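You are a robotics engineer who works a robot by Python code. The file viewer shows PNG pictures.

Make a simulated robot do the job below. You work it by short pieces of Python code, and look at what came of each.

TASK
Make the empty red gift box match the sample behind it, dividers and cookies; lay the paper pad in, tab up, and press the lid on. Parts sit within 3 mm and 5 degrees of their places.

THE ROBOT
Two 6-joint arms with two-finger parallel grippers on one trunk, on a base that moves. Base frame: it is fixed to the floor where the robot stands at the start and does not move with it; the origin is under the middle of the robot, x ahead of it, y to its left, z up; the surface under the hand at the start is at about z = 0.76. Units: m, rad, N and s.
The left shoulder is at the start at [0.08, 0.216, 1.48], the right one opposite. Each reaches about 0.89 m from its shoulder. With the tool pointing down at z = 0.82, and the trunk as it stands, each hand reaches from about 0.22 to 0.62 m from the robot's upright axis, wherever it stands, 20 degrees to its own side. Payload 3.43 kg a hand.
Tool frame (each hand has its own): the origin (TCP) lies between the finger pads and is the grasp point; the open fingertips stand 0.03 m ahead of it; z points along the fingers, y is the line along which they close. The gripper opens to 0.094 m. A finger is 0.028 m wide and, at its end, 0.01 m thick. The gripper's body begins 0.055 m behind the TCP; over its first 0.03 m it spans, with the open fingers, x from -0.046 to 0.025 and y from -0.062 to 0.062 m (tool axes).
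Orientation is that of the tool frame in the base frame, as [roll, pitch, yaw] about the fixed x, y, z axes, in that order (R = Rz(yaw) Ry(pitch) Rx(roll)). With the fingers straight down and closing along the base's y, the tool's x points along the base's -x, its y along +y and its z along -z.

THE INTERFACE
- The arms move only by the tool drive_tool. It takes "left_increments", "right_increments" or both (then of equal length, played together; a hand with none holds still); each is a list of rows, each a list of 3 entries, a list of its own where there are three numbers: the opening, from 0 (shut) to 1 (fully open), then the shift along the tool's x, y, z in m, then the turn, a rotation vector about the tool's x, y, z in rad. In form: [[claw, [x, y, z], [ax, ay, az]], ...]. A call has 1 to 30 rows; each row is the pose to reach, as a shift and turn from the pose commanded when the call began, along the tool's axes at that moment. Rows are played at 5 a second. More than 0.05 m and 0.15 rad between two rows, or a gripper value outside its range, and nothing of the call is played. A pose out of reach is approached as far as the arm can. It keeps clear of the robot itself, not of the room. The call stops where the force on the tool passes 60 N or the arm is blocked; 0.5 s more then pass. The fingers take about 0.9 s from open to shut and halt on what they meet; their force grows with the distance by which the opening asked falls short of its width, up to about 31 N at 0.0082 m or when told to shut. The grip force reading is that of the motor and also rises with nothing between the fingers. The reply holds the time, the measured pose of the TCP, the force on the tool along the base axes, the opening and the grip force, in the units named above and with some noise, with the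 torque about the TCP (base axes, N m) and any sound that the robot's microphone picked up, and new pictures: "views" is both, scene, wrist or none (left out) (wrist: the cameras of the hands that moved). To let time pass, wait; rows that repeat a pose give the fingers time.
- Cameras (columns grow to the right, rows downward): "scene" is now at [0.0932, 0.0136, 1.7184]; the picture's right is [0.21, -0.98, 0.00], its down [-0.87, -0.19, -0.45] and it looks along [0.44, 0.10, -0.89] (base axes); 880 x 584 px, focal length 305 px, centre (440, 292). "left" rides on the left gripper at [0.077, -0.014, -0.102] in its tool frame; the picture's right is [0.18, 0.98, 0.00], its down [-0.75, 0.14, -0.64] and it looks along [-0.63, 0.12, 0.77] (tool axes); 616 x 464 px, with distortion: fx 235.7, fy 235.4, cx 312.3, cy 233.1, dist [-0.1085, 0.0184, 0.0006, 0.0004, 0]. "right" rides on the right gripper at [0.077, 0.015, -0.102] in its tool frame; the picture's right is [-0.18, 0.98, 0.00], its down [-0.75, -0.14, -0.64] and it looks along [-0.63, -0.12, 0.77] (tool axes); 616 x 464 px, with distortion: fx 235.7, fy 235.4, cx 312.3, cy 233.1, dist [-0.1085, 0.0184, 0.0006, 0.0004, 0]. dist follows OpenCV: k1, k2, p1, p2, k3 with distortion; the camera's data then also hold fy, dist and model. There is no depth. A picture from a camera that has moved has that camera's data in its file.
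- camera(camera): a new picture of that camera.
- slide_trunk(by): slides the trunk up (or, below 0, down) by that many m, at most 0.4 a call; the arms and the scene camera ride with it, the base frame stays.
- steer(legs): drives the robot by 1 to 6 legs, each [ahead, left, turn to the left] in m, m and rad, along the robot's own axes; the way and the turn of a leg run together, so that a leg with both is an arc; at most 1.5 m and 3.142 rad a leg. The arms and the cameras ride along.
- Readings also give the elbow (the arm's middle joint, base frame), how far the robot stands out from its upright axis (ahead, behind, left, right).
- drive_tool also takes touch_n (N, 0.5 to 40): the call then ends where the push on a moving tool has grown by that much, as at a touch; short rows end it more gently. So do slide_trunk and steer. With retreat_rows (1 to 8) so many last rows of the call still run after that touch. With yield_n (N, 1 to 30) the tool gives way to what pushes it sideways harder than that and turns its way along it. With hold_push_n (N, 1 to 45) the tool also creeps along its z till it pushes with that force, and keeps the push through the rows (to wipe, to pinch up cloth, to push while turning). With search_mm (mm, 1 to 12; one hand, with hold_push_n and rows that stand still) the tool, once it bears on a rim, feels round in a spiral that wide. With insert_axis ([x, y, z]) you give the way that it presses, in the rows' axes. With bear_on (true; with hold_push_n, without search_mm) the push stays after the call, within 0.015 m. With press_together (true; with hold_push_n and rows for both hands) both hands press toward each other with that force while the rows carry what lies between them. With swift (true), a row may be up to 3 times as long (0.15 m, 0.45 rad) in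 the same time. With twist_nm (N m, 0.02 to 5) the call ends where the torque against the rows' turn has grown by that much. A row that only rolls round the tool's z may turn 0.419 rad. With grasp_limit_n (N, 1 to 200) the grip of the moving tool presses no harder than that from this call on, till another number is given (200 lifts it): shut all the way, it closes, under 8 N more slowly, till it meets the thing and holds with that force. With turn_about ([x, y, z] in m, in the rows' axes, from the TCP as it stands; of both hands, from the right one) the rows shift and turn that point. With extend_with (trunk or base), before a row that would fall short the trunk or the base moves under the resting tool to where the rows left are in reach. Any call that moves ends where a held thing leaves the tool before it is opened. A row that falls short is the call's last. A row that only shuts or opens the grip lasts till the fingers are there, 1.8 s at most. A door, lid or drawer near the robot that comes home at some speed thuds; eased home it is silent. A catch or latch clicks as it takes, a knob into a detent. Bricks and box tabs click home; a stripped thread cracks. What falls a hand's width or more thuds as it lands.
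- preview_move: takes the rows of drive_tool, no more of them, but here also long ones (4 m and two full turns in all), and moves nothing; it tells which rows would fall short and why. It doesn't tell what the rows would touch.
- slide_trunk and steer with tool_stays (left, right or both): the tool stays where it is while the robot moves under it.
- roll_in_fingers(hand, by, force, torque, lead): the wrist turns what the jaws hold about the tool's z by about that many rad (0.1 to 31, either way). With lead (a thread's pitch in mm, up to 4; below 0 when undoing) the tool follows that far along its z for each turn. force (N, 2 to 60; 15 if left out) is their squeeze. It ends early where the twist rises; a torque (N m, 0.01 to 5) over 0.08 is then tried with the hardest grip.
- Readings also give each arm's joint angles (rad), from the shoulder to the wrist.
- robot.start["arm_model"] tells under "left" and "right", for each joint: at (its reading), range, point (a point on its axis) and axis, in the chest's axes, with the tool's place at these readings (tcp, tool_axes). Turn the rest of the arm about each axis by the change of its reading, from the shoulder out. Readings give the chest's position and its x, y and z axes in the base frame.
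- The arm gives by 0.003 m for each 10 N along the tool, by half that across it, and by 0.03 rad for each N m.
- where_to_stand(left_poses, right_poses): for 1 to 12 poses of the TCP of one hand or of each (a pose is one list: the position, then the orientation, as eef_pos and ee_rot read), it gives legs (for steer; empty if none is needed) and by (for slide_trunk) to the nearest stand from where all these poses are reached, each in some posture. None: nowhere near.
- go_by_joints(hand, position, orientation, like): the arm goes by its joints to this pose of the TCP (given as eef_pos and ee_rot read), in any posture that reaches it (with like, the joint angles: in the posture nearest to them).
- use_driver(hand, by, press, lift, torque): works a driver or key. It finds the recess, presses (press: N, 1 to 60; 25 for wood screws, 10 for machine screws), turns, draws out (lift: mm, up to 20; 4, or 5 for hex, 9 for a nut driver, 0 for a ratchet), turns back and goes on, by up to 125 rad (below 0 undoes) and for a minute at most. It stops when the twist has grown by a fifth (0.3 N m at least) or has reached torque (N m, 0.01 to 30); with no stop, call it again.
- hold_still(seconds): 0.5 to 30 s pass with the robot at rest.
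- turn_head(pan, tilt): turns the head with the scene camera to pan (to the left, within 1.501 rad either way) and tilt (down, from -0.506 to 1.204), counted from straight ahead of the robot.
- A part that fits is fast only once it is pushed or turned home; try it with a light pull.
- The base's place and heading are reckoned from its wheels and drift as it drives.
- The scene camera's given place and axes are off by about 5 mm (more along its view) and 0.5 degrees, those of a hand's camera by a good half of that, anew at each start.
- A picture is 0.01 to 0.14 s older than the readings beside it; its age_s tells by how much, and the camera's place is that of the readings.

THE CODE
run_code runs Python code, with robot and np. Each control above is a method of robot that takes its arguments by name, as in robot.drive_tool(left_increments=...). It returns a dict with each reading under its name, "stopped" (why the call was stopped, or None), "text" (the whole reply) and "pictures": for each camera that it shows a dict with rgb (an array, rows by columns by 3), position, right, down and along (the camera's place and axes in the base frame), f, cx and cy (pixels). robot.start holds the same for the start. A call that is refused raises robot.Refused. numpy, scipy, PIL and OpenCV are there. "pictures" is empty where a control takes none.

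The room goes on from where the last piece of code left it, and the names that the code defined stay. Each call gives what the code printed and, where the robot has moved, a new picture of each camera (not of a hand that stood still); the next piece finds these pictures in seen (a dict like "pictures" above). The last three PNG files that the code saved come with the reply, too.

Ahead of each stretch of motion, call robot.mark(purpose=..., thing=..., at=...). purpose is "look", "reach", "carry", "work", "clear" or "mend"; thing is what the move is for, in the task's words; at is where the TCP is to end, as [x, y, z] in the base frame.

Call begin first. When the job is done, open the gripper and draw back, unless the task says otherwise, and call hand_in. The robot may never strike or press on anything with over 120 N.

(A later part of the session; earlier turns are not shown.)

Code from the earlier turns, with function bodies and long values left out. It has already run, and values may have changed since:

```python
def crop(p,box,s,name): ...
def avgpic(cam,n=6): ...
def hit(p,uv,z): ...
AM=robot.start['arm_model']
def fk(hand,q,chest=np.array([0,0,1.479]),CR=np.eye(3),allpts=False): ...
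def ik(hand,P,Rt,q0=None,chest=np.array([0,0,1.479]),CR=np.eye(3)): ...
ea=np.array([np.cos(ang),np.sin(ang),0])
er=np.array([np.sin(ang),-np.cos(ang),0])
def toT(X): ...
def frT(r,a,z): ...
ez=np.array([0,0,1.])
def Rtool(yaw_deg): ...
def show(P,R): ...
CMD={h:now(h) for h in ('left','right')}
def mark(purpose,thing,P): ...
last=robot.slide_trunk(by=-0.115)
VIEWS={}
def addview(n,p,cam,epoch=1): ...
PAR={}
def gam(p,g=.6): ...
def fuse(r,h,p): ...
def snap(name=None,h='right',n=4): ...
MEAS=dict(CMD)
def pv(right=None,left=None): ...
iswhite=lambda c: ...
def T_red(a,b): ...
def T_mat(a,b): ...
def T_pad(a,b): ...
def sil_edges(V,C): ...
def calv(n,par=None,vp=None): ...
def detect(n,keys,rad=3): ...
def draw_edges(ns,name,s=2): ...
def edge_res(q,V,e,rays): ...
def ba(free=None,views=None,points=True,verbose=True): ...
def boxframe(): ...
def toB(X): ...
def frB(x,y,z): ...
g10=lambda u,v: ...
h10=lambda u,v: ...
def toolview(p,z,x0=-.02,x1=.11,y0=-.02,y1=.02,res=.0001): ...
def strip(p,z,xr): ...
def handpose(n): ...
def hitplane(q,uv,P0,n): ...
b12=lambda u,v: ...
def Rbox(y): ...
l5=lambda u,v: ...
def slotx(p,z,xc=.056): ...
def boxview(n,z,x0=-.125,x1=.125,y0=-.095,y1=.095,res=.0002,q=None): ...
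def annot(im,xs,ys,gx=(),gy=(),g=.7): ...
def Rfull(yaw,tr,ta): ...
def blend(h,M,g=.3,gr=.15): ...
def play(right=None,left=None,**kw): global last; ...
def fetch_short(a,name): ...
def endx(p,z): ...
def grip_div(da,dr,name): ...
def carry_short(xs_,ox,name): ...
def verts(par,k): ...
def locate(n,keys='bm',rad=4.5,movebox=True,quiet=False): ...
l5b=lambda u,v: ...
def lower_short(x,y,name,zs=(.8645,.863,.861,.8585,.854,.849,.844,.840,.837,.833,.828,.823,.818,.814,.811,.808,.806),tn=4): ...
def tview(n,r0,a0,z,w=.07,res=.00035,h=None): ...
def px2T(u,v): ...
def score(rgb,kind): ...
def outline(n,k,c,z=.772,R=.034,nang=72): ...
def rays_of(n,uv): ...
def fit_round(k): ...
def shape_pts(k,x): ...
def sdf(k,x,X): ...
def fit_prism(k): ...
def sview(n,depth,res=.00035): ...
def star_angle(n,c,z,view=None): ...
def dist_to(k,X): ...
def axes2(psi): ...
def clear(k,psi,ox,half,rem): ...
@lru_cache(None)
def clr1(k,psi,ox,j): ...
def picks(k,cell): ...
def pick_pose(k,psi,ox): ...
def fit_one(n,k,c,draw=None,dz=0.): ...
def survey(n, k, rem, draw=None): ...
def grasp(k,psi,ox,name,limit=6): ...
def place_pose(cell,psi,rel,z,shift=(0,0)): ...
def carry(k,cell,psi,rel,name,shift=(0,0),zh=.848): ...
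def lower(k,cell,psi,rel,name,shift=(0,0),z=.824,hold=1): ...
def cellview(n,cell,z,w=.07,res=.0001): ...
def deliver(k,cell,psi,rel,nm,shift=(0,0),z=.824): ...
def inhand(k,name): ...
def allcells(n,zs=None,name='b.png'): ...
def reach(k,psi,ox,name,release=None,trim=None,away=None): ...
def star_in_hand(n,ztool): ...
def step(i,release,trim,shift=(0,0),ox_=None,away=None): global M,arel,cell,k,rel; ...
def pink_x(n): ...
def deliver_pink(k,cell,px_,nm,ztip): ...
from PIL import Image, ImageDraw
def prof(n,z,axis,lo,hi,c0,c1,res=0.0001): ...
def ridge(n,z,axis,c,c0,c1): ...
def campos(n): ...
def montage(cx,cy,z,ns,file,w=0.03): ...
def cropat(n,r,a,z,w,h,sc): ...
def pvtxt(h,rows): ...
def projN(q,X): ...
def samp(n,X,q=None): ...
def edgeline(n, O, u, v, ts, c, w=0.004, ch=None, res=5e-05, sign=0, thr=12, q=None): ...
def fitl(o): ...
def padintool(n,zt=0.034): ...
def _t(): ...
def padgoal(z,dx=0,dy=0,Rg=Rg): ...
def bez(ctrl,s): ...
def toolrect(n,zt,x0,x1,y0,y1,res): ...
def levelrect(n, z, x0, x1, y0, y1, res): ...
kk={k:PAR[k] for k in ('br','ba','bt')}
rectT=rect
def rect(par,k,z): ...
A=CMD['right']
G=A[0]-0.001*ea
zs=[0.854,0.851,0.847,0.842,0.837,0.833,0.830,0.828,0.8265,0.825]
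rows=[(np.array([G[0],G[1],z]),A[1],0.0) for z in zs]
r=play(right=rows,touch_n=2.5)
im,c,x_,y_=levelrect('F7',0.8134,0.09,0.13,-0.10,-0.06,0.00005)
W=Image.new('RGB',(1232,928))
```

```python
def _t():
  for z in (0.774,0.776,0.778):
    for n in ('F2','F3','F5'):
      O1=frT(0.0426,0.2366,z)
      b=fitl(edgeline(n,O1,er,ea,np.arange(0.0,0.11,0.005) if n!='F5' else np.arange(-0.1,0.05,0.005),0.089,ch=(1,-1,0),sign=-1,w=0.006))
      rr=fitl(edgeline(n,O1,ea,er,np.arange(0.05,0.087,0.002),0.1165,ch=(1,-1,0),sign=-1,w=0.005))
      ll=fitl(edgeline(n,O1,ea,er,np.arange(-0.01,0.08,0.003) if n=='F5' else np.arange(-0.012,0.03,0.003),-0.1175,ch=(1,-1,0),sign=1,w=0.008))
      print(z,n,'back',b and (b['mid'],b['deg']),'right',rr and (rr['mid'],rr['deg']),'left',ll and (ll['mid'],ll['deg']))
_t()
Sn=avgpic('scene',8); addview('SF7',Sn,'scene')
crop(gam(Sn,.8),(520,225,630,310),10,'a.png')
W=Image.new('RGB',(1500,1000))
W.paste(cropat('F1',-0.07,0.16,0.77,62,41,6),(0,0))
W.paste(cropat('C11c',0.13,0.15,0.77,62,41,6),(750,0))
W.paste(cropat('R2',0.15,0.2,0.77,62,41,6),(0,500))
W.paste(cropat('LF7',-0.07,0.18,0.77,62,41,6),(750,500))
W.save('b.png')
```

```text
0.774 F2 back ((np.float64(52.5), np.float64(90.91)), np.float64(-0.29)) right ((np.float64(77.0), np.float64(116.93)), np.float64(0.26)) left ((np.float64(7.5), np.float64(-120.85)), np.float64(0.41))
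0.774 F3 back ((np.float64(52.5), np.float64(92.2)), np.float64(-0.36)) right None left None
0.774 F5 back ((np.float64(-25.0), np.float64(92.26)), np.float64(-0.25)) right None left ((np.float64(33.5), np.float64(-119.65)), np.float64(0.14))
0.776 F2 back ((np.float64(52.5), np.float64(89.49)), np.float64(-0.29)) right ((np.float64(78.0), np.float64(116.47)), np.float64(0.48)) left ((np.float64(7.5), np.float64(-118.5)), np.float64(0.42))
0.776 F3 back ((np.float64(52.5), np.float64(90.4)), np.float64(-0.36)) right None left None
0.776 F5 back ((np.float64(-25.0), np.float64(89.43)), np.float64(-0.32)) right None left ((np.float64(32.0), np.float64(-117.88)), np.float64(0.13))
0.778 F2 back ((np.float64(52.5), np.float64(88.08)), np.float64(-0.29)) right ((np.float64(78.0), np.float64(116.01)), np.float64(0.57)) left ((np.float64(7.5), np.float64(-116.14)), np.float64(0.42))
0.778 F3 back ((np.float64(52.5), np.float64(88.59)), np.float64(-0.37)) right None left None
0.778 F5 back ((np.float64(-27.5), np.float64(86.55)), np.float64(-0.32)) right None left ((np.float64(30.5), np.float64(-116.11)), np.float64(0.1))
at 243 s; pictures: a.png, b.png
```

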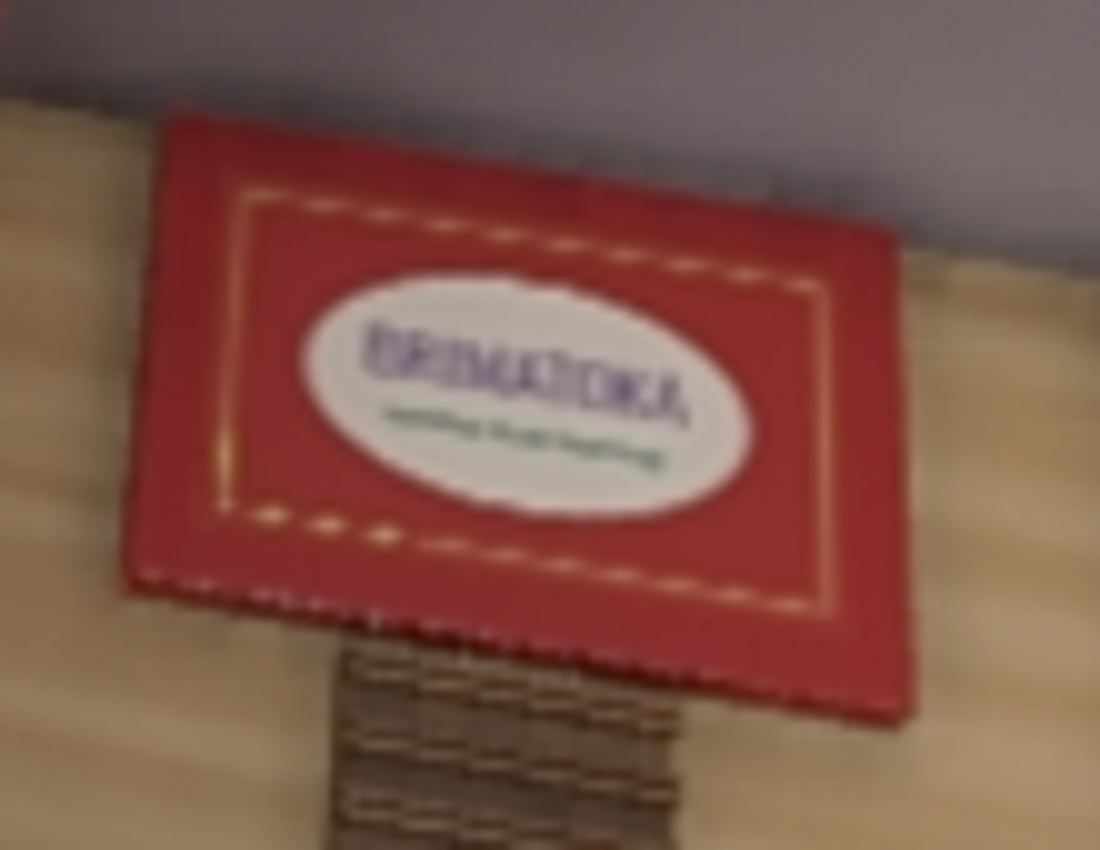

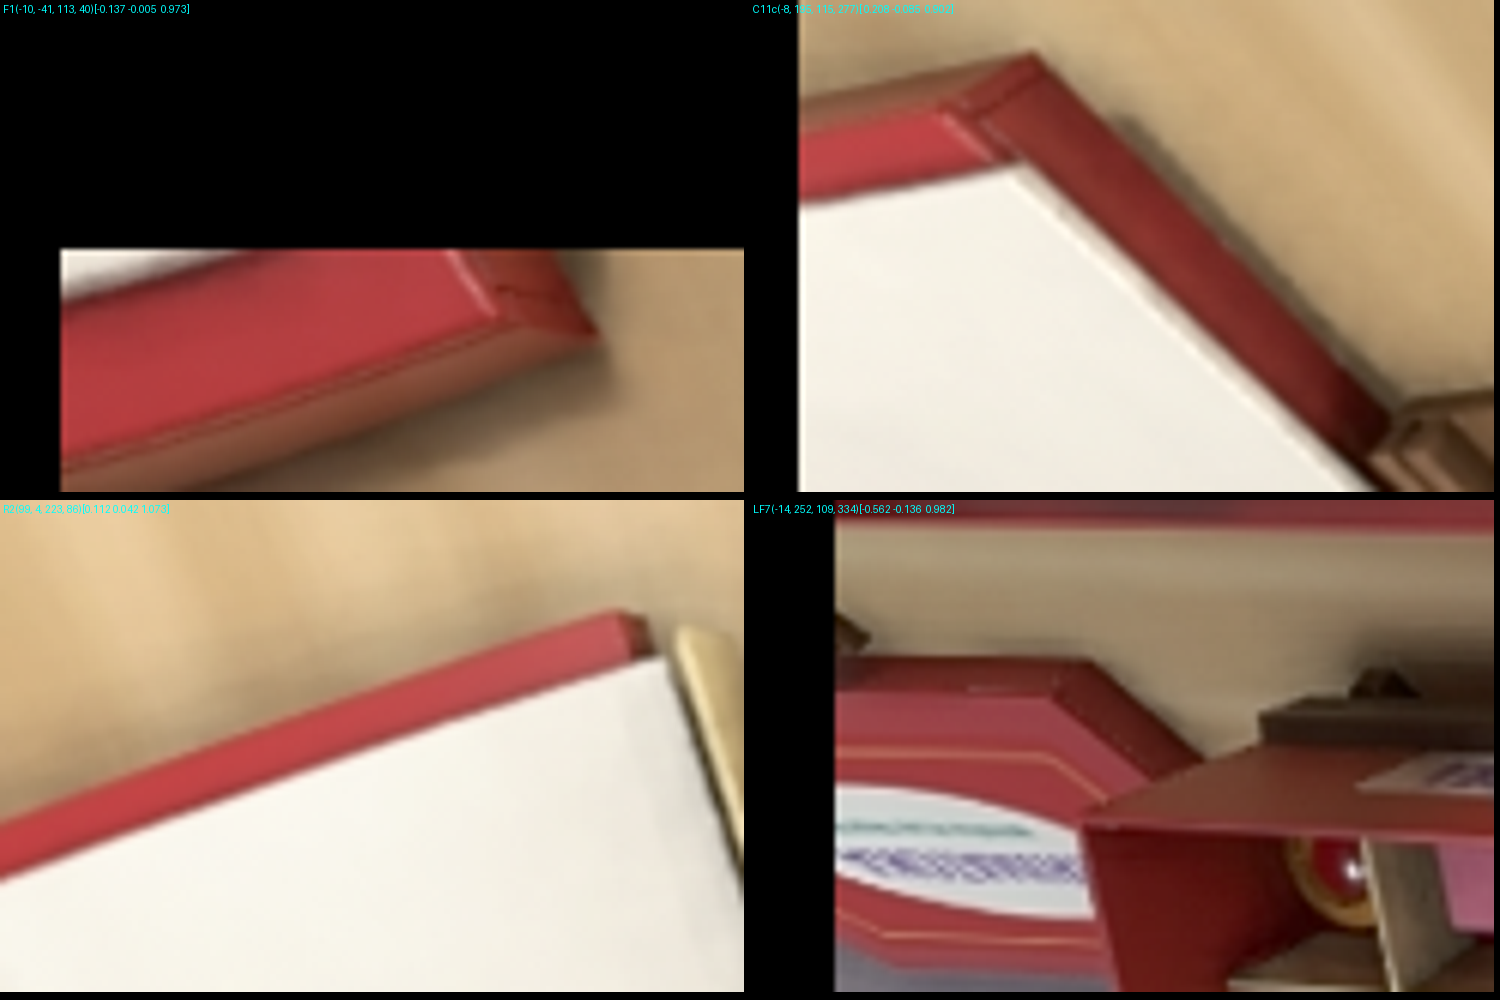

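```python
CHn=np.array(last['chest position']); CRn=np.array(last['chest axes']).T
print(toT(CHn),CRn)
qr=np.array(last['right_joint angles']); ql=np.array(last['left_joint angles'])
res=ik('right',CMD['right'][0],CMD['right'][1],qr,CHn,CRn); print(res,qr)
print(fk('right',qr,CHn,CRn,True))
print(AM['left']['range'])
LIDC=np.array([0.0412,0.237])
def eulr(R):
    from scipy.spatial.transform import Rotation as Ro
    return list(Ro.from_matrix(R).as_euler('xyz'))
pl=[list(frT(LIDC[0]-0.132,LIDC[1],0.793))+eulr(Rtool(90)),list(frT(-0.2686-0.132,-0.048,0.835))+eulr(Rtool(90))]
prr=[list(frT(LIDC[0]+0.132,LIDC[1],0.793))+eulr(Rtool(90)),list(frT(-0.2686+0.132,-0.048,0.835))+eulr(Rtool(90))]
try:
    w=robot.where_to_stand(left_poses=[[float(x) for x in p] for p in pl],right_poses=[[float(x) for x in p] for p in prr]); print(w['text'])
except Exception as e: print(e)
```

```text
[-0.2511 -0.4378  1.3641] [[ 0.9304  0.3666  0.0001]
 [-0.3666  0.9304  0.    ]
 [-0.0001 -0.0001  1.    ]]
(array([-0.6423,  0.0847,  0.    ,  1.6884,  0.0001, -1.7731, -0.9181]), np.float64(5.579690028981048e-10)) [-0.637  0.082  0.     1.691  0.003 -1.772 -0.929]
(array([0.652 , 0.2645, 0.8286]), array([[-0.3706, -0.9288,  0.0003],
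       [-0.9288,  0.3705,  0.003 ],
       [-0.0029,  0.0008, -1.    ]]), [array([0.28  , 0.1643, 1.4662]), array([0.28  , 0.1643, 1.3643]), array([0.2885, 0.1667, 1.256 ]), array([0.3443, 0.1816, 1.0061]), array([0.4476, 0.2092, 0.9903]), array([0.652 , 0.264 , 1.0336]), array([0.652 , 0.2641, 0.9636])])
[[-1.8675, 1.8675], [-1.15192, 2.16421], [0.0, 0.0], [0.03491, 2.56563], [-2.86234, 2.86234], [-2.00713, 2.00713], [-3.00197, 3.00197]]
legs: None
by: None
at 243 s; pictures: scene
```

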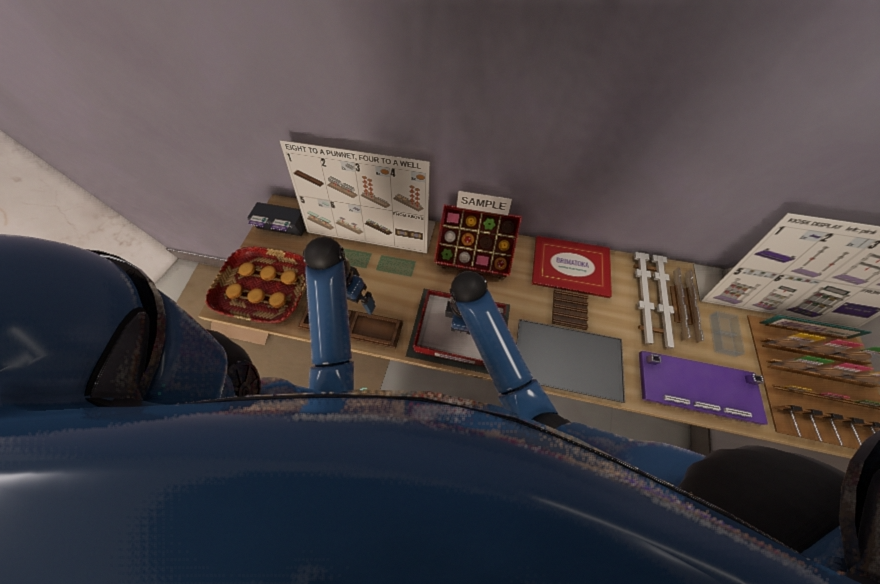

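```python
def fl(p): return [[float(x) for x in q_] for q_ in p]
for a_,b_ in ((pl[:1],prr[:1]),(pl[1:],prr[1:])):
    print(robot.where_to_stand(left_poses=fl(a_),right_poses=fl(b_))['text'])
def stand(r,a,z,hd=0):
    c,s=np.cos(np.radians(hd)),np.sin(np.radians(hd))
    f=ea*c-er*s; l=np.cross(ez,f)
    return frT(r,a,z),np.stack([f,l,ez],1)
def tst(st,r,a,z,psi=90):
    CH,CR=stand(*st); out=[]
    for h,dr in (('left',-0.132),('right',0.132)):
        q0=np.array([0,0.4,0,1.2,0,-1.6,-1.5])
        q,e=ik(h,frT(r+dr,a,z),Rtool(psi),q0,CH,CR)
        pts=fk(h,q,CH,CR,True)[2]
        out.append('%s e=%.4f q=%s elbow=%s'%(h[0],e,np.round(q[[0,1,3,5,6]],2),np.round(toT(pts[3]),2)))
    return ' | '.join(out)
for sr in (-0.10,-0.05,0.0,0.04):
    for sz in (1.30,1.26,1.22):
        print(sr,sz,'pick ',tst((sr,-0.438,sz),0.0412,0.237,0.793))
    for sz in (1.36,1.42):
        print(sr,sz,'place',tst((sr,-0.438,sz),-0.2686,-0.048,0.86))
```

```text
legs: [[0.15, -0.225, 0.0]]
by: -0.1
legs: []
by: 0.0
-0.1 1.3 pick  l e=0.0174 q=[-0.36  1.02  0.22 -1.21  1.93] elbow=[-0.2  -0.05  1.14] | r e=0.0000 q=[ 0.1   0.81  0.62 -1.43 -1.67] elbow=[ 0.14 -0.07  1.08]
-0.1 1.26 pick  l e=0.0036 q=[-0.36  1.08  0.22 -1.29  1.93] elbow=[-0.2  -0.04  1.12] | r e=0.0000 q=[ 0.1   0.77  0.82 -1.6  -1.67] elbow=[ 0.14 -0.08  1.03]
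-0.1 1.22 pick  l e=0.0000 q=[-0.36  0.97  0.56 -1.53  1.93] elbow=[-0.2  -0.06  1.05] | r e=0.0000 q=[ 0.1   0.77  0.96 -1.73 -1.67] elbow=[ 0.14 -0.08  0.99]
-0.1 1.36 place l e=0.0000 q=[ 0.27 -0.08  1.98 -1.9   1.3 ] elbow=[-0.32 -0.35  1.  ] | r e=0.0000 q=[-0.68  0.14  1.74 -1.87 -0.89] elbow=[ 0.06 -0.29  1.01]
-0.1 1.42 place l e=0.0000 q=[ 0.27 -0.1   1.81 -1.72  1.3 ] elbow=[-0.32 -0.36  1.06] | r e=0.0000 q=[-0.68  0.12  1.57 -1.69 -0.89] elbow=[ 0.07 -0.3   1.06]
-0.05 1.3 pick  l e=0.0052 q=[-0.29  1.01  0.22 -1.22  1.86] elbow=[-0.17 -0.04  1.14] | r e=0.0000 q=[ 0.01  0.79  0.66 -1.45 -1.58] elbow=[ 0.17 -0.07  1.07]
-0.05 1.26 pick  l e=0.0000 q=[-0.29  0.9   0.57 -1.47  1.86] elbow=[-0.18 -0.06  1.07] | r e=0.0000 q=[ 0.01  0.76  0.85 -1.61 -1.58] elbow=[ 0.17 -0.08  1.02]
-0.05 1.22 pick  l e=0.0000 q=[-0.29  0.87  0.76 -1.63  1.86] elbow=[-0.18 -0.07  1.02] | r e=0.0000 q=[ 0.01  0.76  0.98 -1.74 -1.58] elbow=[ 0.17 -0.08  0.98]
-0.05 1.36 place l e=0.0000 q=[ 0.41 -0.03  1.93 -1.9   1.16] elbow=[-0.28 -0.33  1.  ] | r e=0.0000 q=[-0.77  0.23  1.62 -1.84 -0.8 ] elbow=[ 0.08 -0.27  1.02]
-0.05 1.42 place l e=0.0000 q=[ 0.41 -0.05  1.76 -1.71  1.16] elbow=[-0.27 -0.34  1.06] | r e=0.0000 q=[-0.77  0.22  1.44 -1.66 -0.8 ] elbow=[ 0.09 -0.28  1.07]
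0.0 1.3 pick  l e=0.0000 q=[-0.21  0.9   0.46 -1.35  1.78] elbow=[-0.15 -0.06  1.1 ] | r e=0.0000 q=[-0.07  0.8   0.64 -1.44 -1.5 ] elbow=[ 0.2  -0.07  1.08]
0.0 1.26 pick  l e=0.0000 q=[-0.21  0.83  0.72 -1.55  1.78] elbow=[-0.16 -0.07  1.04] | r e=0.0000 q=[-0.07  0.77  0.83 -1.6  -1.5 ] elbow=[ 0.2  -0.08  1.03]
0.0 1.22 pick  l e=0.0000 q=[-0.21  0.81  0.87 -1.69  1.78] elbow=[-0.16 -0.08  1.  ] | r e=0.0000 q=[-0.07  0.76  0.97 -1.73 -1.5 ] elbow=[ 0.2  -0.08  0.98]
0.0 1.36 place l e=0.0000 q=[ 0.54  0.03  1.86 -1.89  1.03] elbow=[-0.24 -0.32  1.  ] | r e=0.0000 q=[-0.85  0.33  1.47 -1.8  -0.72] elbow=[ 0.1  -0.26  1.03]
0.0 1.42 place l e=0.0000 q=[ 0.54  0.01  1.69 -1.71  1.03] elbow=[-0.24 -0.32  1.06] | r e=0.0000 q=[-0.85  0.32  1.29 -1.61 -0.72] elbow=[ 0.1  -0.26  1.09]
0.04 1.3 pick  l e=0.0000 q=[-0.14  0.83  0.58 -1.41  1.71] elbow=[-0.13 -0.07  1.08] | r e=0.0000 q=[-0.14  0.83  0.58 -1.42 -1.43] elbow=[ 0.22 -0.07  1.08]
0.04 1.26 pick  l e=0.0000 q=[-0.14  0.79  0.79 -1.58  1.71] elbow=[-0.14 -0.08  1.03] | r e=0.0000 q=[-0.14  0.79  0.8  -1.58 -1.43] elbow=[ 0.22 -0.08  1.03]
0.04 1.22 pick  l e=0.0000 q=[-0.14  0.78  0.93 -1.71  1.71] elbow=[-0.14 -0.08  0.99] | r e=0.0000 q=[-0.14  0.78  0.93 -1.72 -1.43] elbow=[ 0.22 -0.08  0.99]
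0.04 1.36 place l e=0.0000 q=[ 0.63  0.09  1.79 -1.88  0.94] elbow=[-0.22 -0.3   1.  ] | r e=0.0000 q=[-0.9   0.42  1.33 -1.75 -0.67] elbow=[ 0.11 -0.25  1.04]
0.04 1.42 place l e=0.0000 q=[ 0.63  0.07  1.62 -1.7   0.94] elbow=[-0.21 -0.31  1.06] | r e=0.0000 q=[-0.9   0.42  1.14 -1.56 -0.67] elbow=[ 0.11 -0.24  1.11]
at 243 s; pictures: scene
```

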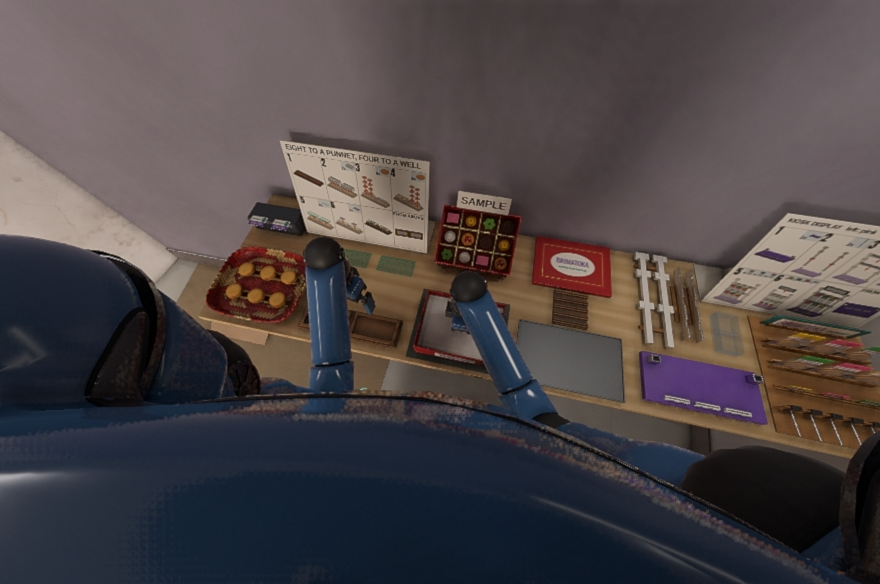

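```python
Ls=[n for n in VIEWS if n[0]=='L']
print(Ls)
W=Image.new('RGB',(308*5,464*3))
for i,n in enumerate([n for n in Ls if n not in('L0','L1','L2','L3')][:15]):
    im=Image.fromarray(gam(VIEWS[n],.8)['rgb'].astype(np.uint8)).crop((0,0,308,464)); ImageDraw.Draw(im).text((3,3),n,fill=(0,255,255)); W.paste(im,(308*(i%5),464*(i//5)))
W.save('a.png')
W=Image.new('RGB',(1500,1000))
def cr(n,box,sc):
    im=Image.fromarray(gam(VIEWS[n],.7)['rgb'].astype(np.uint8)).crop(box); im=im.resize((im.size[0]*sc,im.size[1]*sc),Image.BICUBIC); ImageDraw.Draw(im).text((3,3),n,fill=(0,255,255)); return im
W.paste(cr('SF2',(550,185,675,310),6),(0,0)); W.paste(cr('S0',(495,220,620,345),6),(750,0))
W.save('b.png')
```

```text
['L0', 'L1', 'L2', 'L3', 'L6', 'L8', 'L9', 'L10', 'L11', 'L12', 'L15', 'L22', 'L23', 'LC1', 'LC6', 'LC12', 'LC12f', 'LF5', 'LF6', 'LF7']
at 243 s; pictures: a.png, b.png
```

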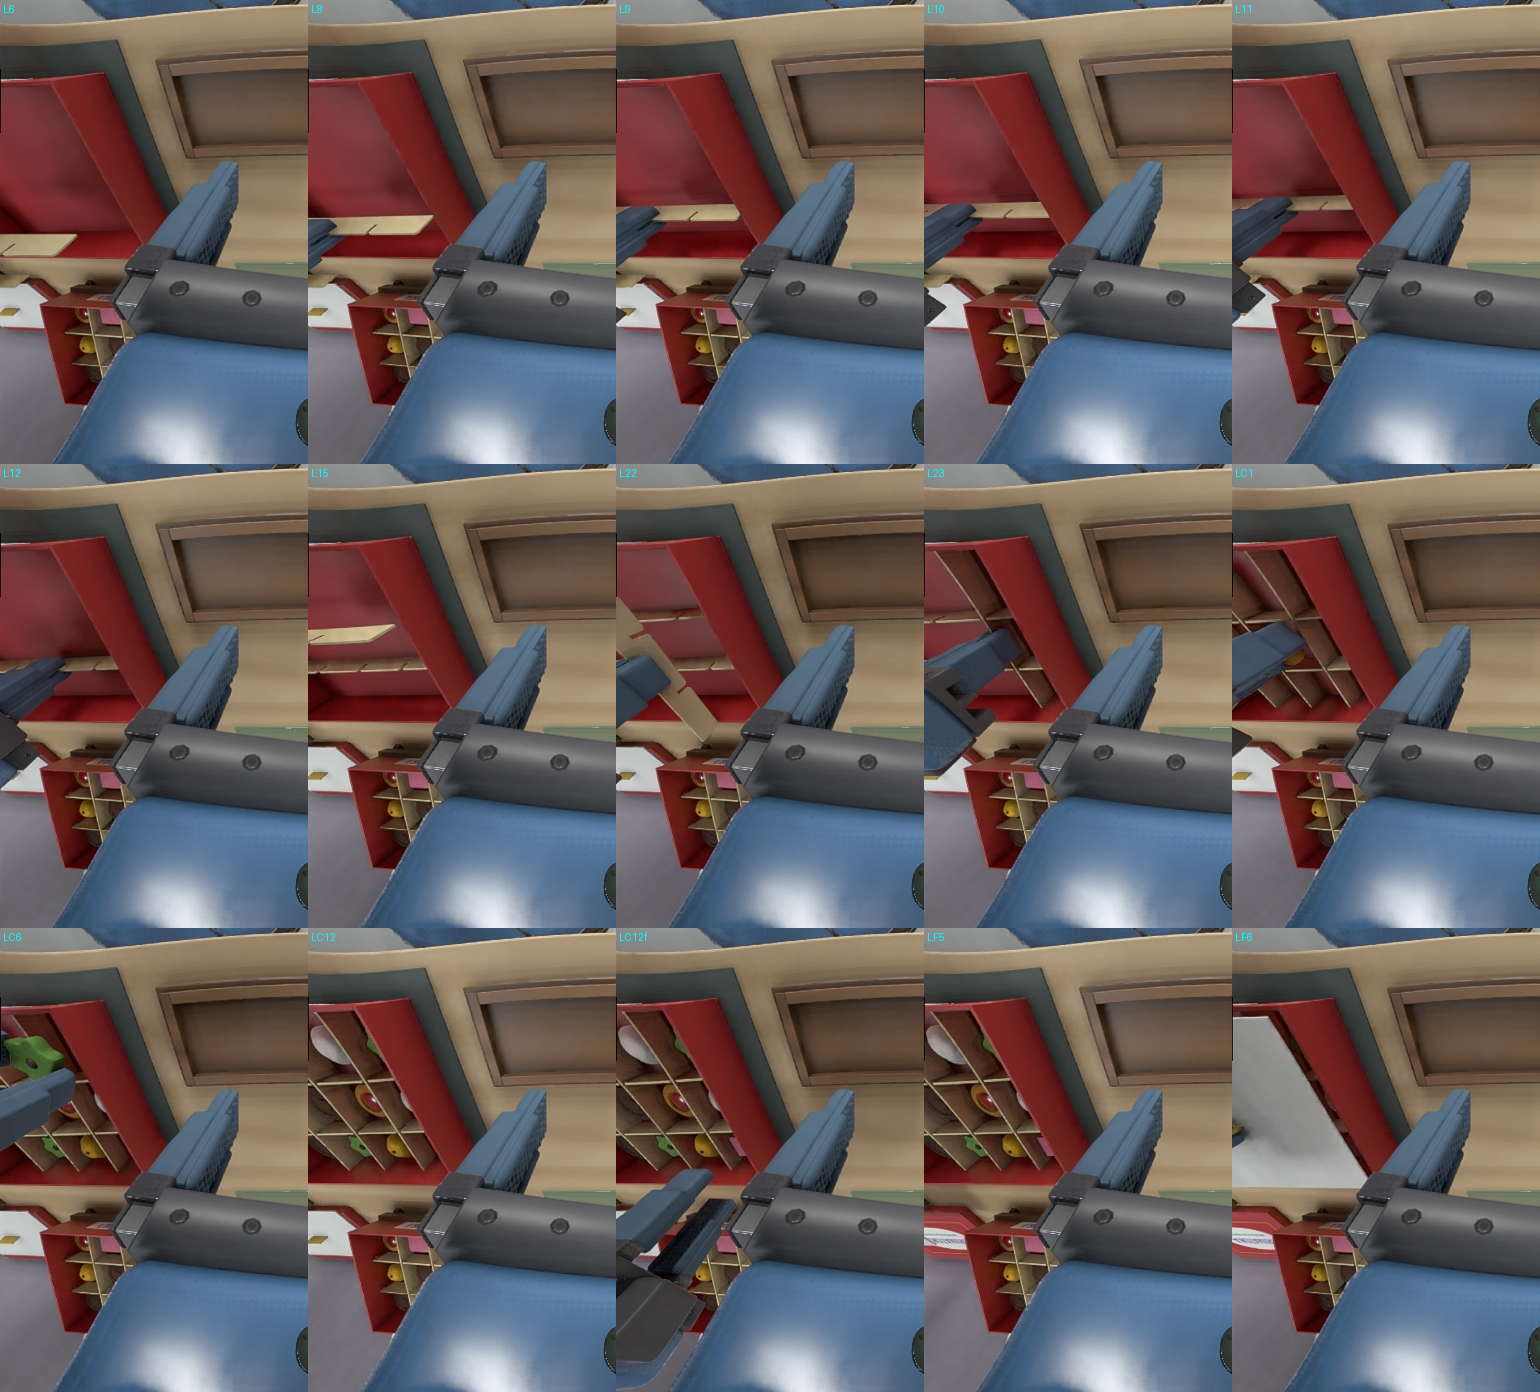

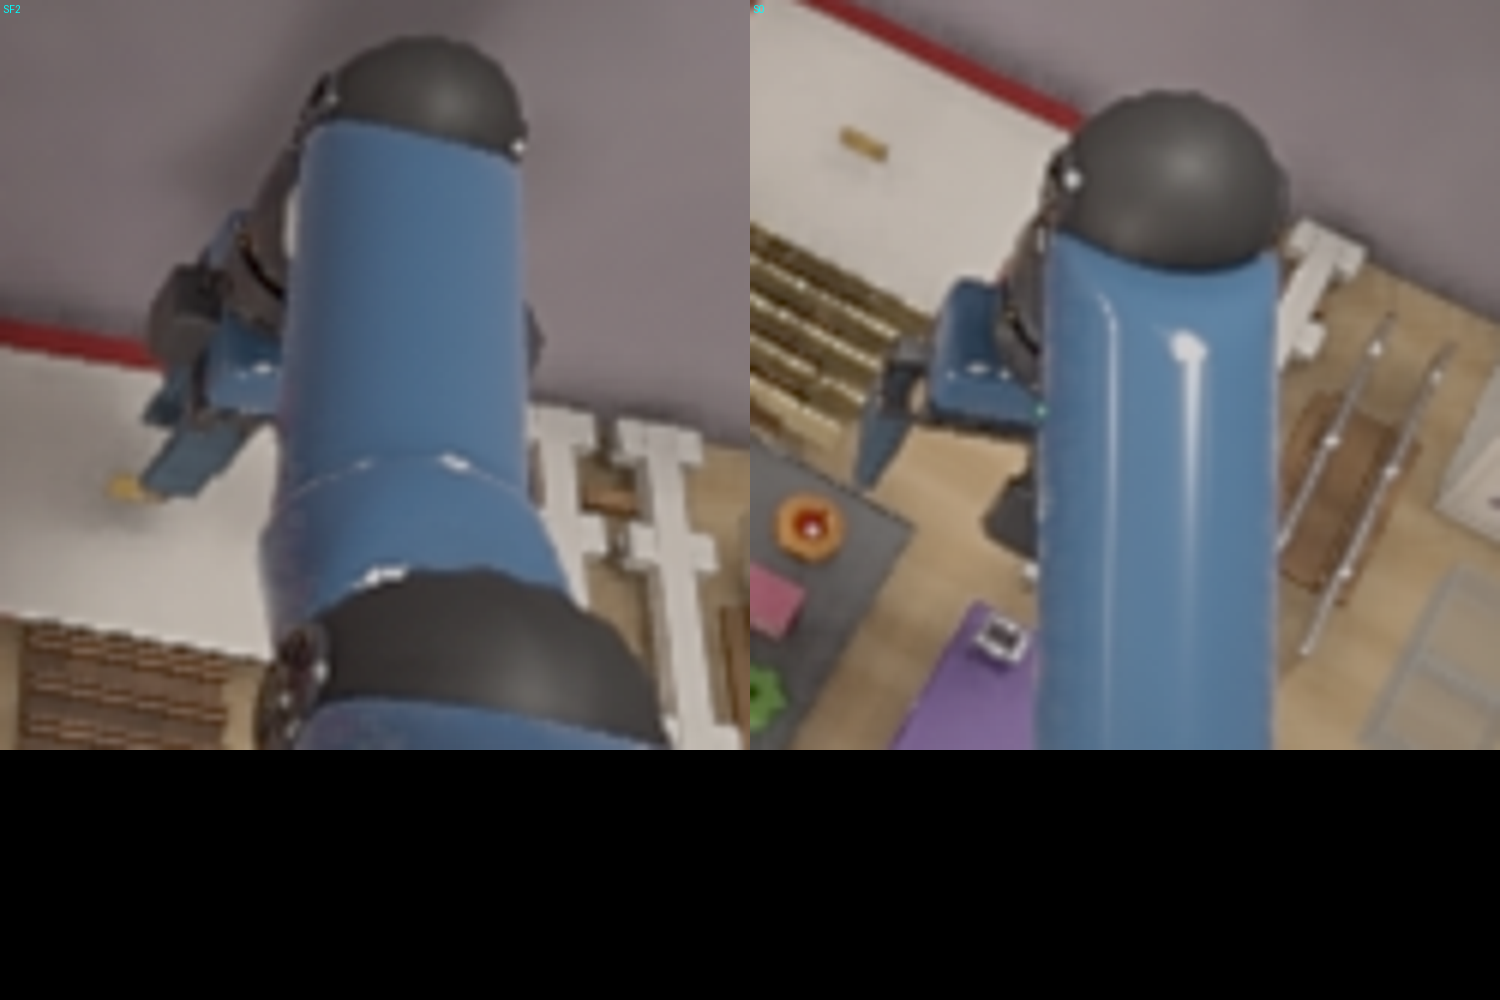

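```python
q=calv('SF2')
print('tip check',toT(np.array(hit(q,(550+143/6,185+495/6),0.8449-0.0294))))
for zt in (0.055,0.07,0.085,0.1,0.115):
    print(zt,[np.round(toT(np.array(hit(q,(550+u/6,185+v/6),0.8449+zt))),4) for u,v in ((149,325),(155,362),(178,266))])
# sample's right rim corners from two views
W=Image.new('RGB',(1500,1000))
W.paste(cropat('F1',-0.155,0.129,0.824,31,20,12),(0,0)); W.paste(cropat('R1',-0.155,0.129,0.824,31,20,12),(750,0))
W.paste(cropat('LF7',-0.155,0.275,0.915,31,20,12),(0,500)); W.paste(cropat('SF7',-0.155,0.275,0.915,31,20,12),(750,500))
d=ImageDraw.Draw(W)
for x0,y0 in ((0,0),(750,0),(0,500),(750,500)): d.ellipse([x0+372-3+6,y0+240-3+6,x0+372+3+6,y0+240+3+6],outline=(0,255,255))
W.save('a.png')
```

```text
tip check [0.0321 0.1986 0.8155]
0.055 [array([0.0023, 0.2356, 0.8999]), array([0.0053, 0.2147, 0.8999]), array([0.0155, 0.2737, 0.8999])]
0.07 [array([-0.0033,  0.2232,  0.9149]), array([-0.0004,  0.2027,  0.9149]), array([0.0096, 0.2604, 0.9149])]
0.085 [array([-0.0089,  0.2107,  0.9299]), array([-0.006 ,  0.1907,  0.9299]), array([0.0038, 0.2472, 0.9299])]
0.1 [array([-0.0145,  0.1983,  0.9449]), array([-0.0117,  0.1787,  0.9449]), array([-0.0021,  0.2339,  0.9449])]
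0.115 [array([-0.0201,  0.1859,  0.9599]), array([-0.0174,  0.1667,  0.9599]), array([-0.008 ,  0.2207,  0.9599])]
at 243 s; pictures: a.png
```

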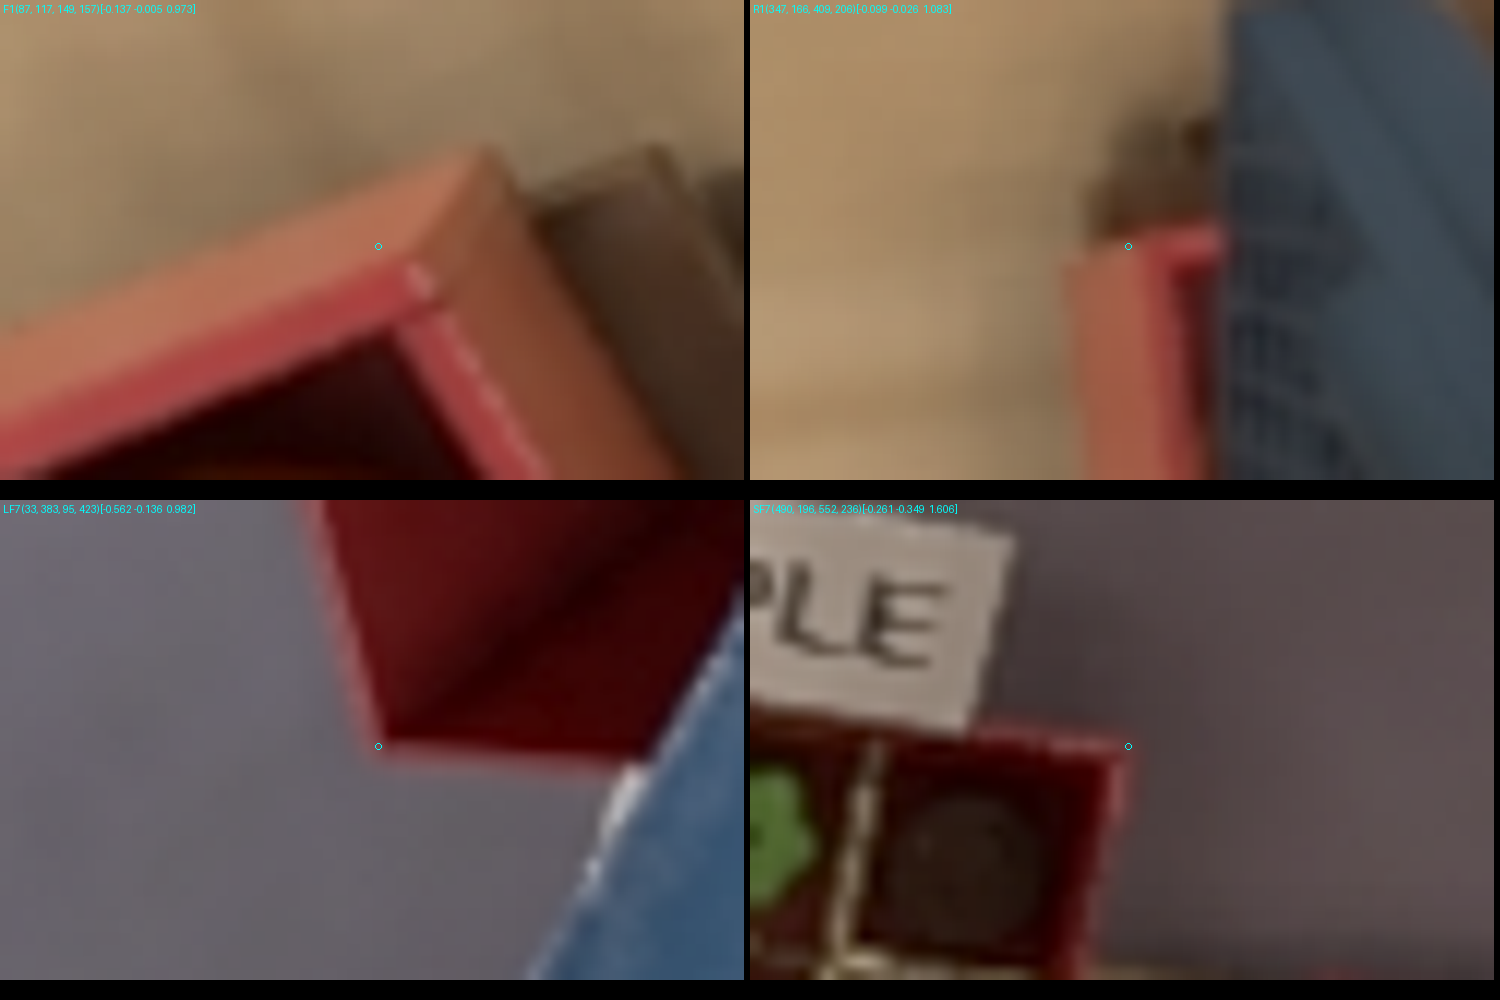

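```python
P,R=CMD['right']
E=frT(-0.205,-0.02,0.893)
mark('clear','paper pad',E)
p0=toT(P)
rows=[(P,R,0.15),(P,R,0.2)]
for d,c in (((0,0,0.006),0.3),((0,0,0.02),0.5),((0.006,0.003,0.038),0.7),((0.022,0.010,0.053),0.9),((0.045,0.021,0.061),1.0)):
    rows.append((frT(*(p0+np.array(d))),R,c))
rows.append((E,R,1.0))
print(pv(right=rows))
r=play(right=rows)
snap('F8',n=6); snap('LF8','left',n=6)
locate('F8'); print(PAR['br'],PAR['ba'],PAR['bt'])
cB=frB(0,0,0.7948); bx=frB(1,0,0)-frB(0,0,0); by=frB(0,1,0)-frB(0,0,0)
print('pad front',fitl(edgeline('F8',cB,bx,by,np.arange(0.0,0.1,0.005),-0.0814,ch=(0,0,1),sign=1)))
print('pad back',fitl(edgeline('F8',cB,bx,by,np.arange(0.05,0.1,0.005),0.0814,ch=(0,0,1),sign=-1)))
Sn=avgpic('scene',8); addview('SF8',Sn,'scene')
crop(gam(Sn,.7),(405,280,525,375),8,'a.png')
```

```text
True
right T=[-0.2015 -0.0186  0.894 ] yaw=89.17 tilt(r,a)=0.03,0.16 err(mm) [3.5 1.4 1. ] open 0.0939 grip 0.0 F [-0.2 -0.1 -1.1] Tq [-0.02  0.01  0.02] t 245.2
F8 adj [ 0.2  0.2 -0.4  0.6 -0.3  0.  -0.3  0.1 -0.4] b01[11]:0.1/0.1 b23[37]:0.1/0.1 b15[7]:-0.3/0.5 b56[45]:0.3/0.1 b26[5]:0.2/0.2 m12[59]:0.0/0.1 m23[45]:-0.0/0.1
  box xyz [0.0667 0.0305 0.8937] yaw rel 89.80 | cmd [0.0636 0.0289 0.893 ] 90.06 T=[-0.2019 -0.0185  0.8937] yaw=89.17 tilt(r,a)=-0.00,0.16
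-0.2689144359823392 -0.04824212917099907 -0.010989458043717933
pad front {'c': np.float64(-81.59), 'deg': np.float64(-0.11), 'n': 17, 'sd': np.float64(0.04), 'mid': (np.float64(55.0), np.float64(-81.7))}
pad back {'c': np.float64(81.15), 'deg': np.float64(-0.12), 'n': 10, 'sd': np.float64(0.05), 'mid': (np.float64(72.5), np.float64(80.99))}
at 245 s; pictures: scene, right, a.png
```

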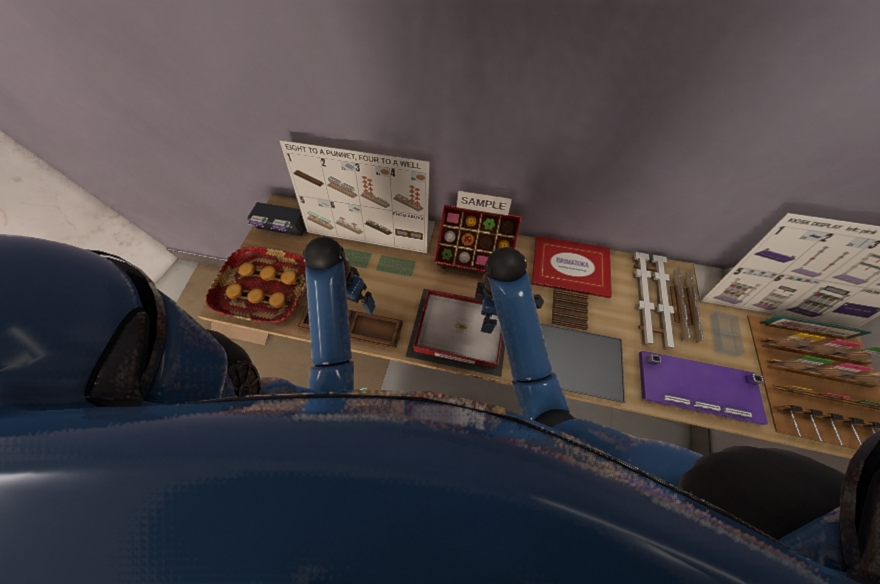

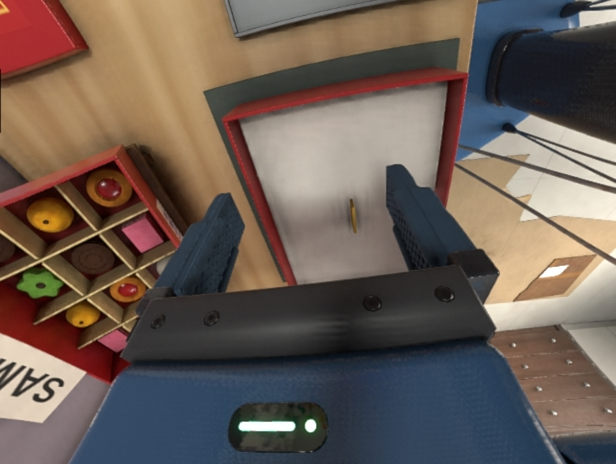

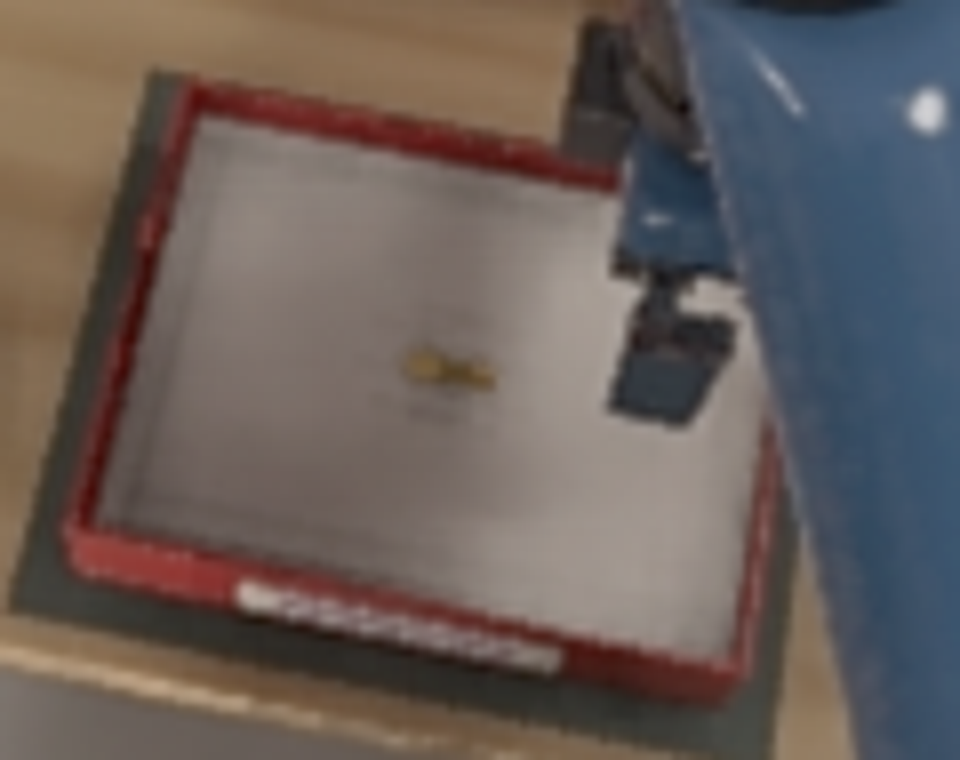

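```python
before=dict(last); CMDb={h:(CMD[h][0].copy(),CMD[h][1].copy()) for h in CMD}
mark('reach','lid',frT(0.173,0.237,0.793))
r=robot.steer(legs=[[0.0,-0.24,0.0]])
last=r
print(r['text'])
print(before['robot x, y, heading'],r['robot x, y, heading'])
x0,y0,h0=before['robot x, y, heading']; x1,y1,h1=r['robot x, y, heading']
from scipy.spatial.transform import Rotation as Ro
dR=Ro.from_rotvec([0,0,h1-h0]).as_matrix()
for h in ('left','right'):
    Pn=np.array([x1,y1,0])+dR@(CMDb[h][0]-np.array([x0,y0,0])); Rn=dR@CMDb[h][1]
    p=robot.camera(camera=h)
    M=fuse(r,h,p['pictures'][h] if 'pictures' in p else p)
    print(h,'ride',show(Pn,Rn),'meas',show(*M[:2]))
    CMD[h]=(Pn,Rn); MEAS[h]=M
```

```text
time: 247.6
left_eef_pos: [0.6632, 0.3206, 0.8846]
left_ee_rot: [-3.14, 0.002, 2.56]
left_wrist_force: [-0.8, -0.1, -0.5]
left_ft_torque: [0.02, 0.01, -0.01]
left_opening: 0.0937
left_gripper_force: 0.0
left_joint angles: [0.309, -0.084, 0.0, 2.053, 0.005, -1.965, -0.511]
left_elbow: [0.357, 0.3452, 1.0019]
right_eef_pos: [0.5671, -0.0283, 0.8932]
right_ee_rot: [-3.139, 0.003, -1.965]
right_wrist_force: [0.8, -0.2, -0.7]
right_ft_torque: [0.03, -0.03, 0.01]
right_opening: 0.0939
right_gripper_force: 0.1
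right_joint angles: [-0.456, 0.094, 0.0, 1.881, 0.0, -1.976, -1.101]
right_elbow: [0.2615, -0.0498, 1.0077]
trunk travel left (down, up): [-0.696, 0.144]
robot x, y, heading: [0.1968, 0.1712, -0.378]
stands out: [0.482, 0.38, 0.373, 0.358]
chest position: [0.1962, 0.1705, 1.3645]
chest axes: [[0.9296, -0.3685, -0.0002], [0.3685, 0.9296, 0.0012], [-0.0003, -0.0012, 1.0]]
head pan, tilt: [0.213, 1.105]
[0.2852, 0.3952, -0.371] [0.1968, 0.1712, -0.378]
left ride T=[-0.3184 -0.0564  0.8848] yaw=-12.11 tilt(r,a)=0.19,0.29 meas T=[-0.3214 -0.0583  0.8849] yaw=-11.81 tilt(r,a)=0.12,0.19
right ride T=[ 0.0387 -0.0204  0.893 ] yaw=89.03 tilt(r,a)=0.00,0.00 meas T=[ 0.0388 -0.0191  0.8928] yaw=89.04 tilt(r,a)=-0.14,0.05
at 248 s; pictures: scene, right, left
```

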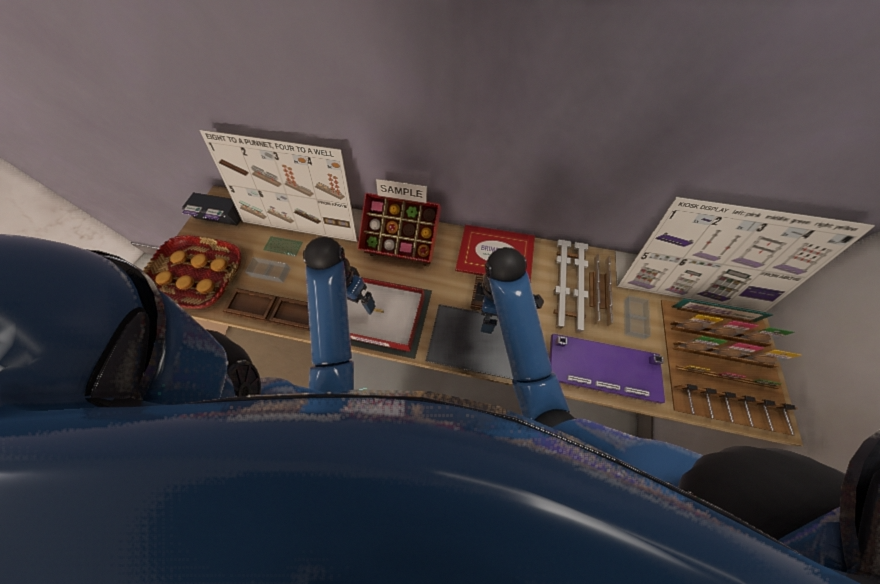

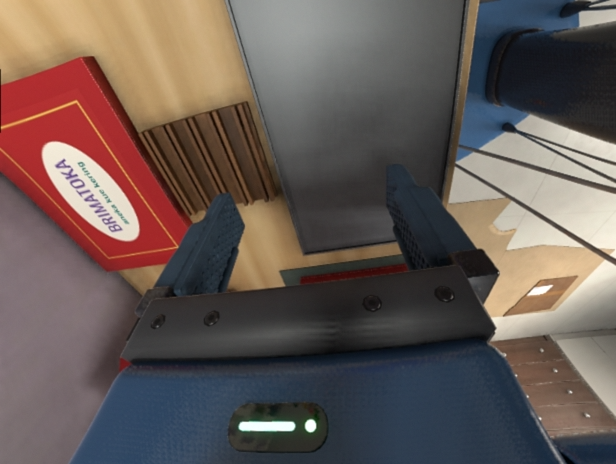

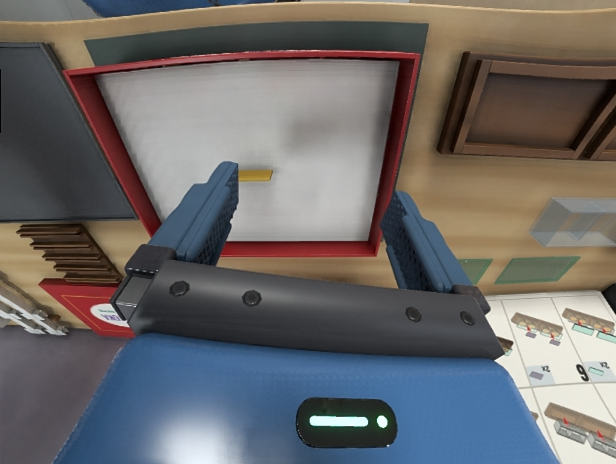

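```python
def chestpose(r):
    A=np.array(r['chest axes']); return np.array(r['chest position']),np.arctan2(A[0][1]-A[1][0],A[0][0]+A[1][1])
c0,h0=chestpose(before); c1,h1=chestpose(last); print(c0,c1,h0,h1)
dR=Ro.from_rotvec([0,0,h1-h0]).as_matrix()
for h in ('left','right'):
    c1z=c1.copy(); c1z[2]=c0[2]
    CMD[h]=(c1z+dR@(CMDb[h][0]-c0),dR@CMDb[h][1]); print(h,show(*CMD[h]),show(*MEAS[h][:2]))
snap('G0',n=6); snap('LG0','left',n=6); Sn=avgpic('scene',8); addview('SG0',Sn,'scene')
print(show(VIEWS['G0']['P'],VIEWS['G0']['R']),show(VIEWS['LG0']['P'],VIEWS['LG0']['R']))
Image.fromarray(rectT('G0',0.7752,-0.10,0.18,0.12,0.35,0.0002)).save('a.png')
Image.fromarray(rectT('LG0',0.8134,-0.41,-0.13,-0.16,0.06,0.0002)).save('b.png')
```

```text
[0.2849 0.394  1.3641] [0.1962 0.1705 1.3645] -0.3753441263039074 -0.37740517999760637
left T=[-0.3207 -0.0584  0.8848] yaw=-11.83 tilt(r,a)=0.19,0.29 T=[-0.3214 -0.0583  0.8849] yaw=-11.81 tilt(r,a)=0.12,0.19
right T=[ 0.0363 -0.0206  0.893 ] yaw=89.31 tilt(r,a)=0.00,0.00 T=[ 0.0388 -0.0191  0.8928] yaw=89.04 tilt(r,a)=-0.14,0.05
T=[ 0.0388 -0.0191  0.8928] yaw=89.04 tilt(r,a)=-0.14,0.05 T=[-0.3214 -0.0583  0.8849] yaw=-11.81 tilt(r,a)=0.12,0.19
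at 248 s; pictures: a.png, b.png
```

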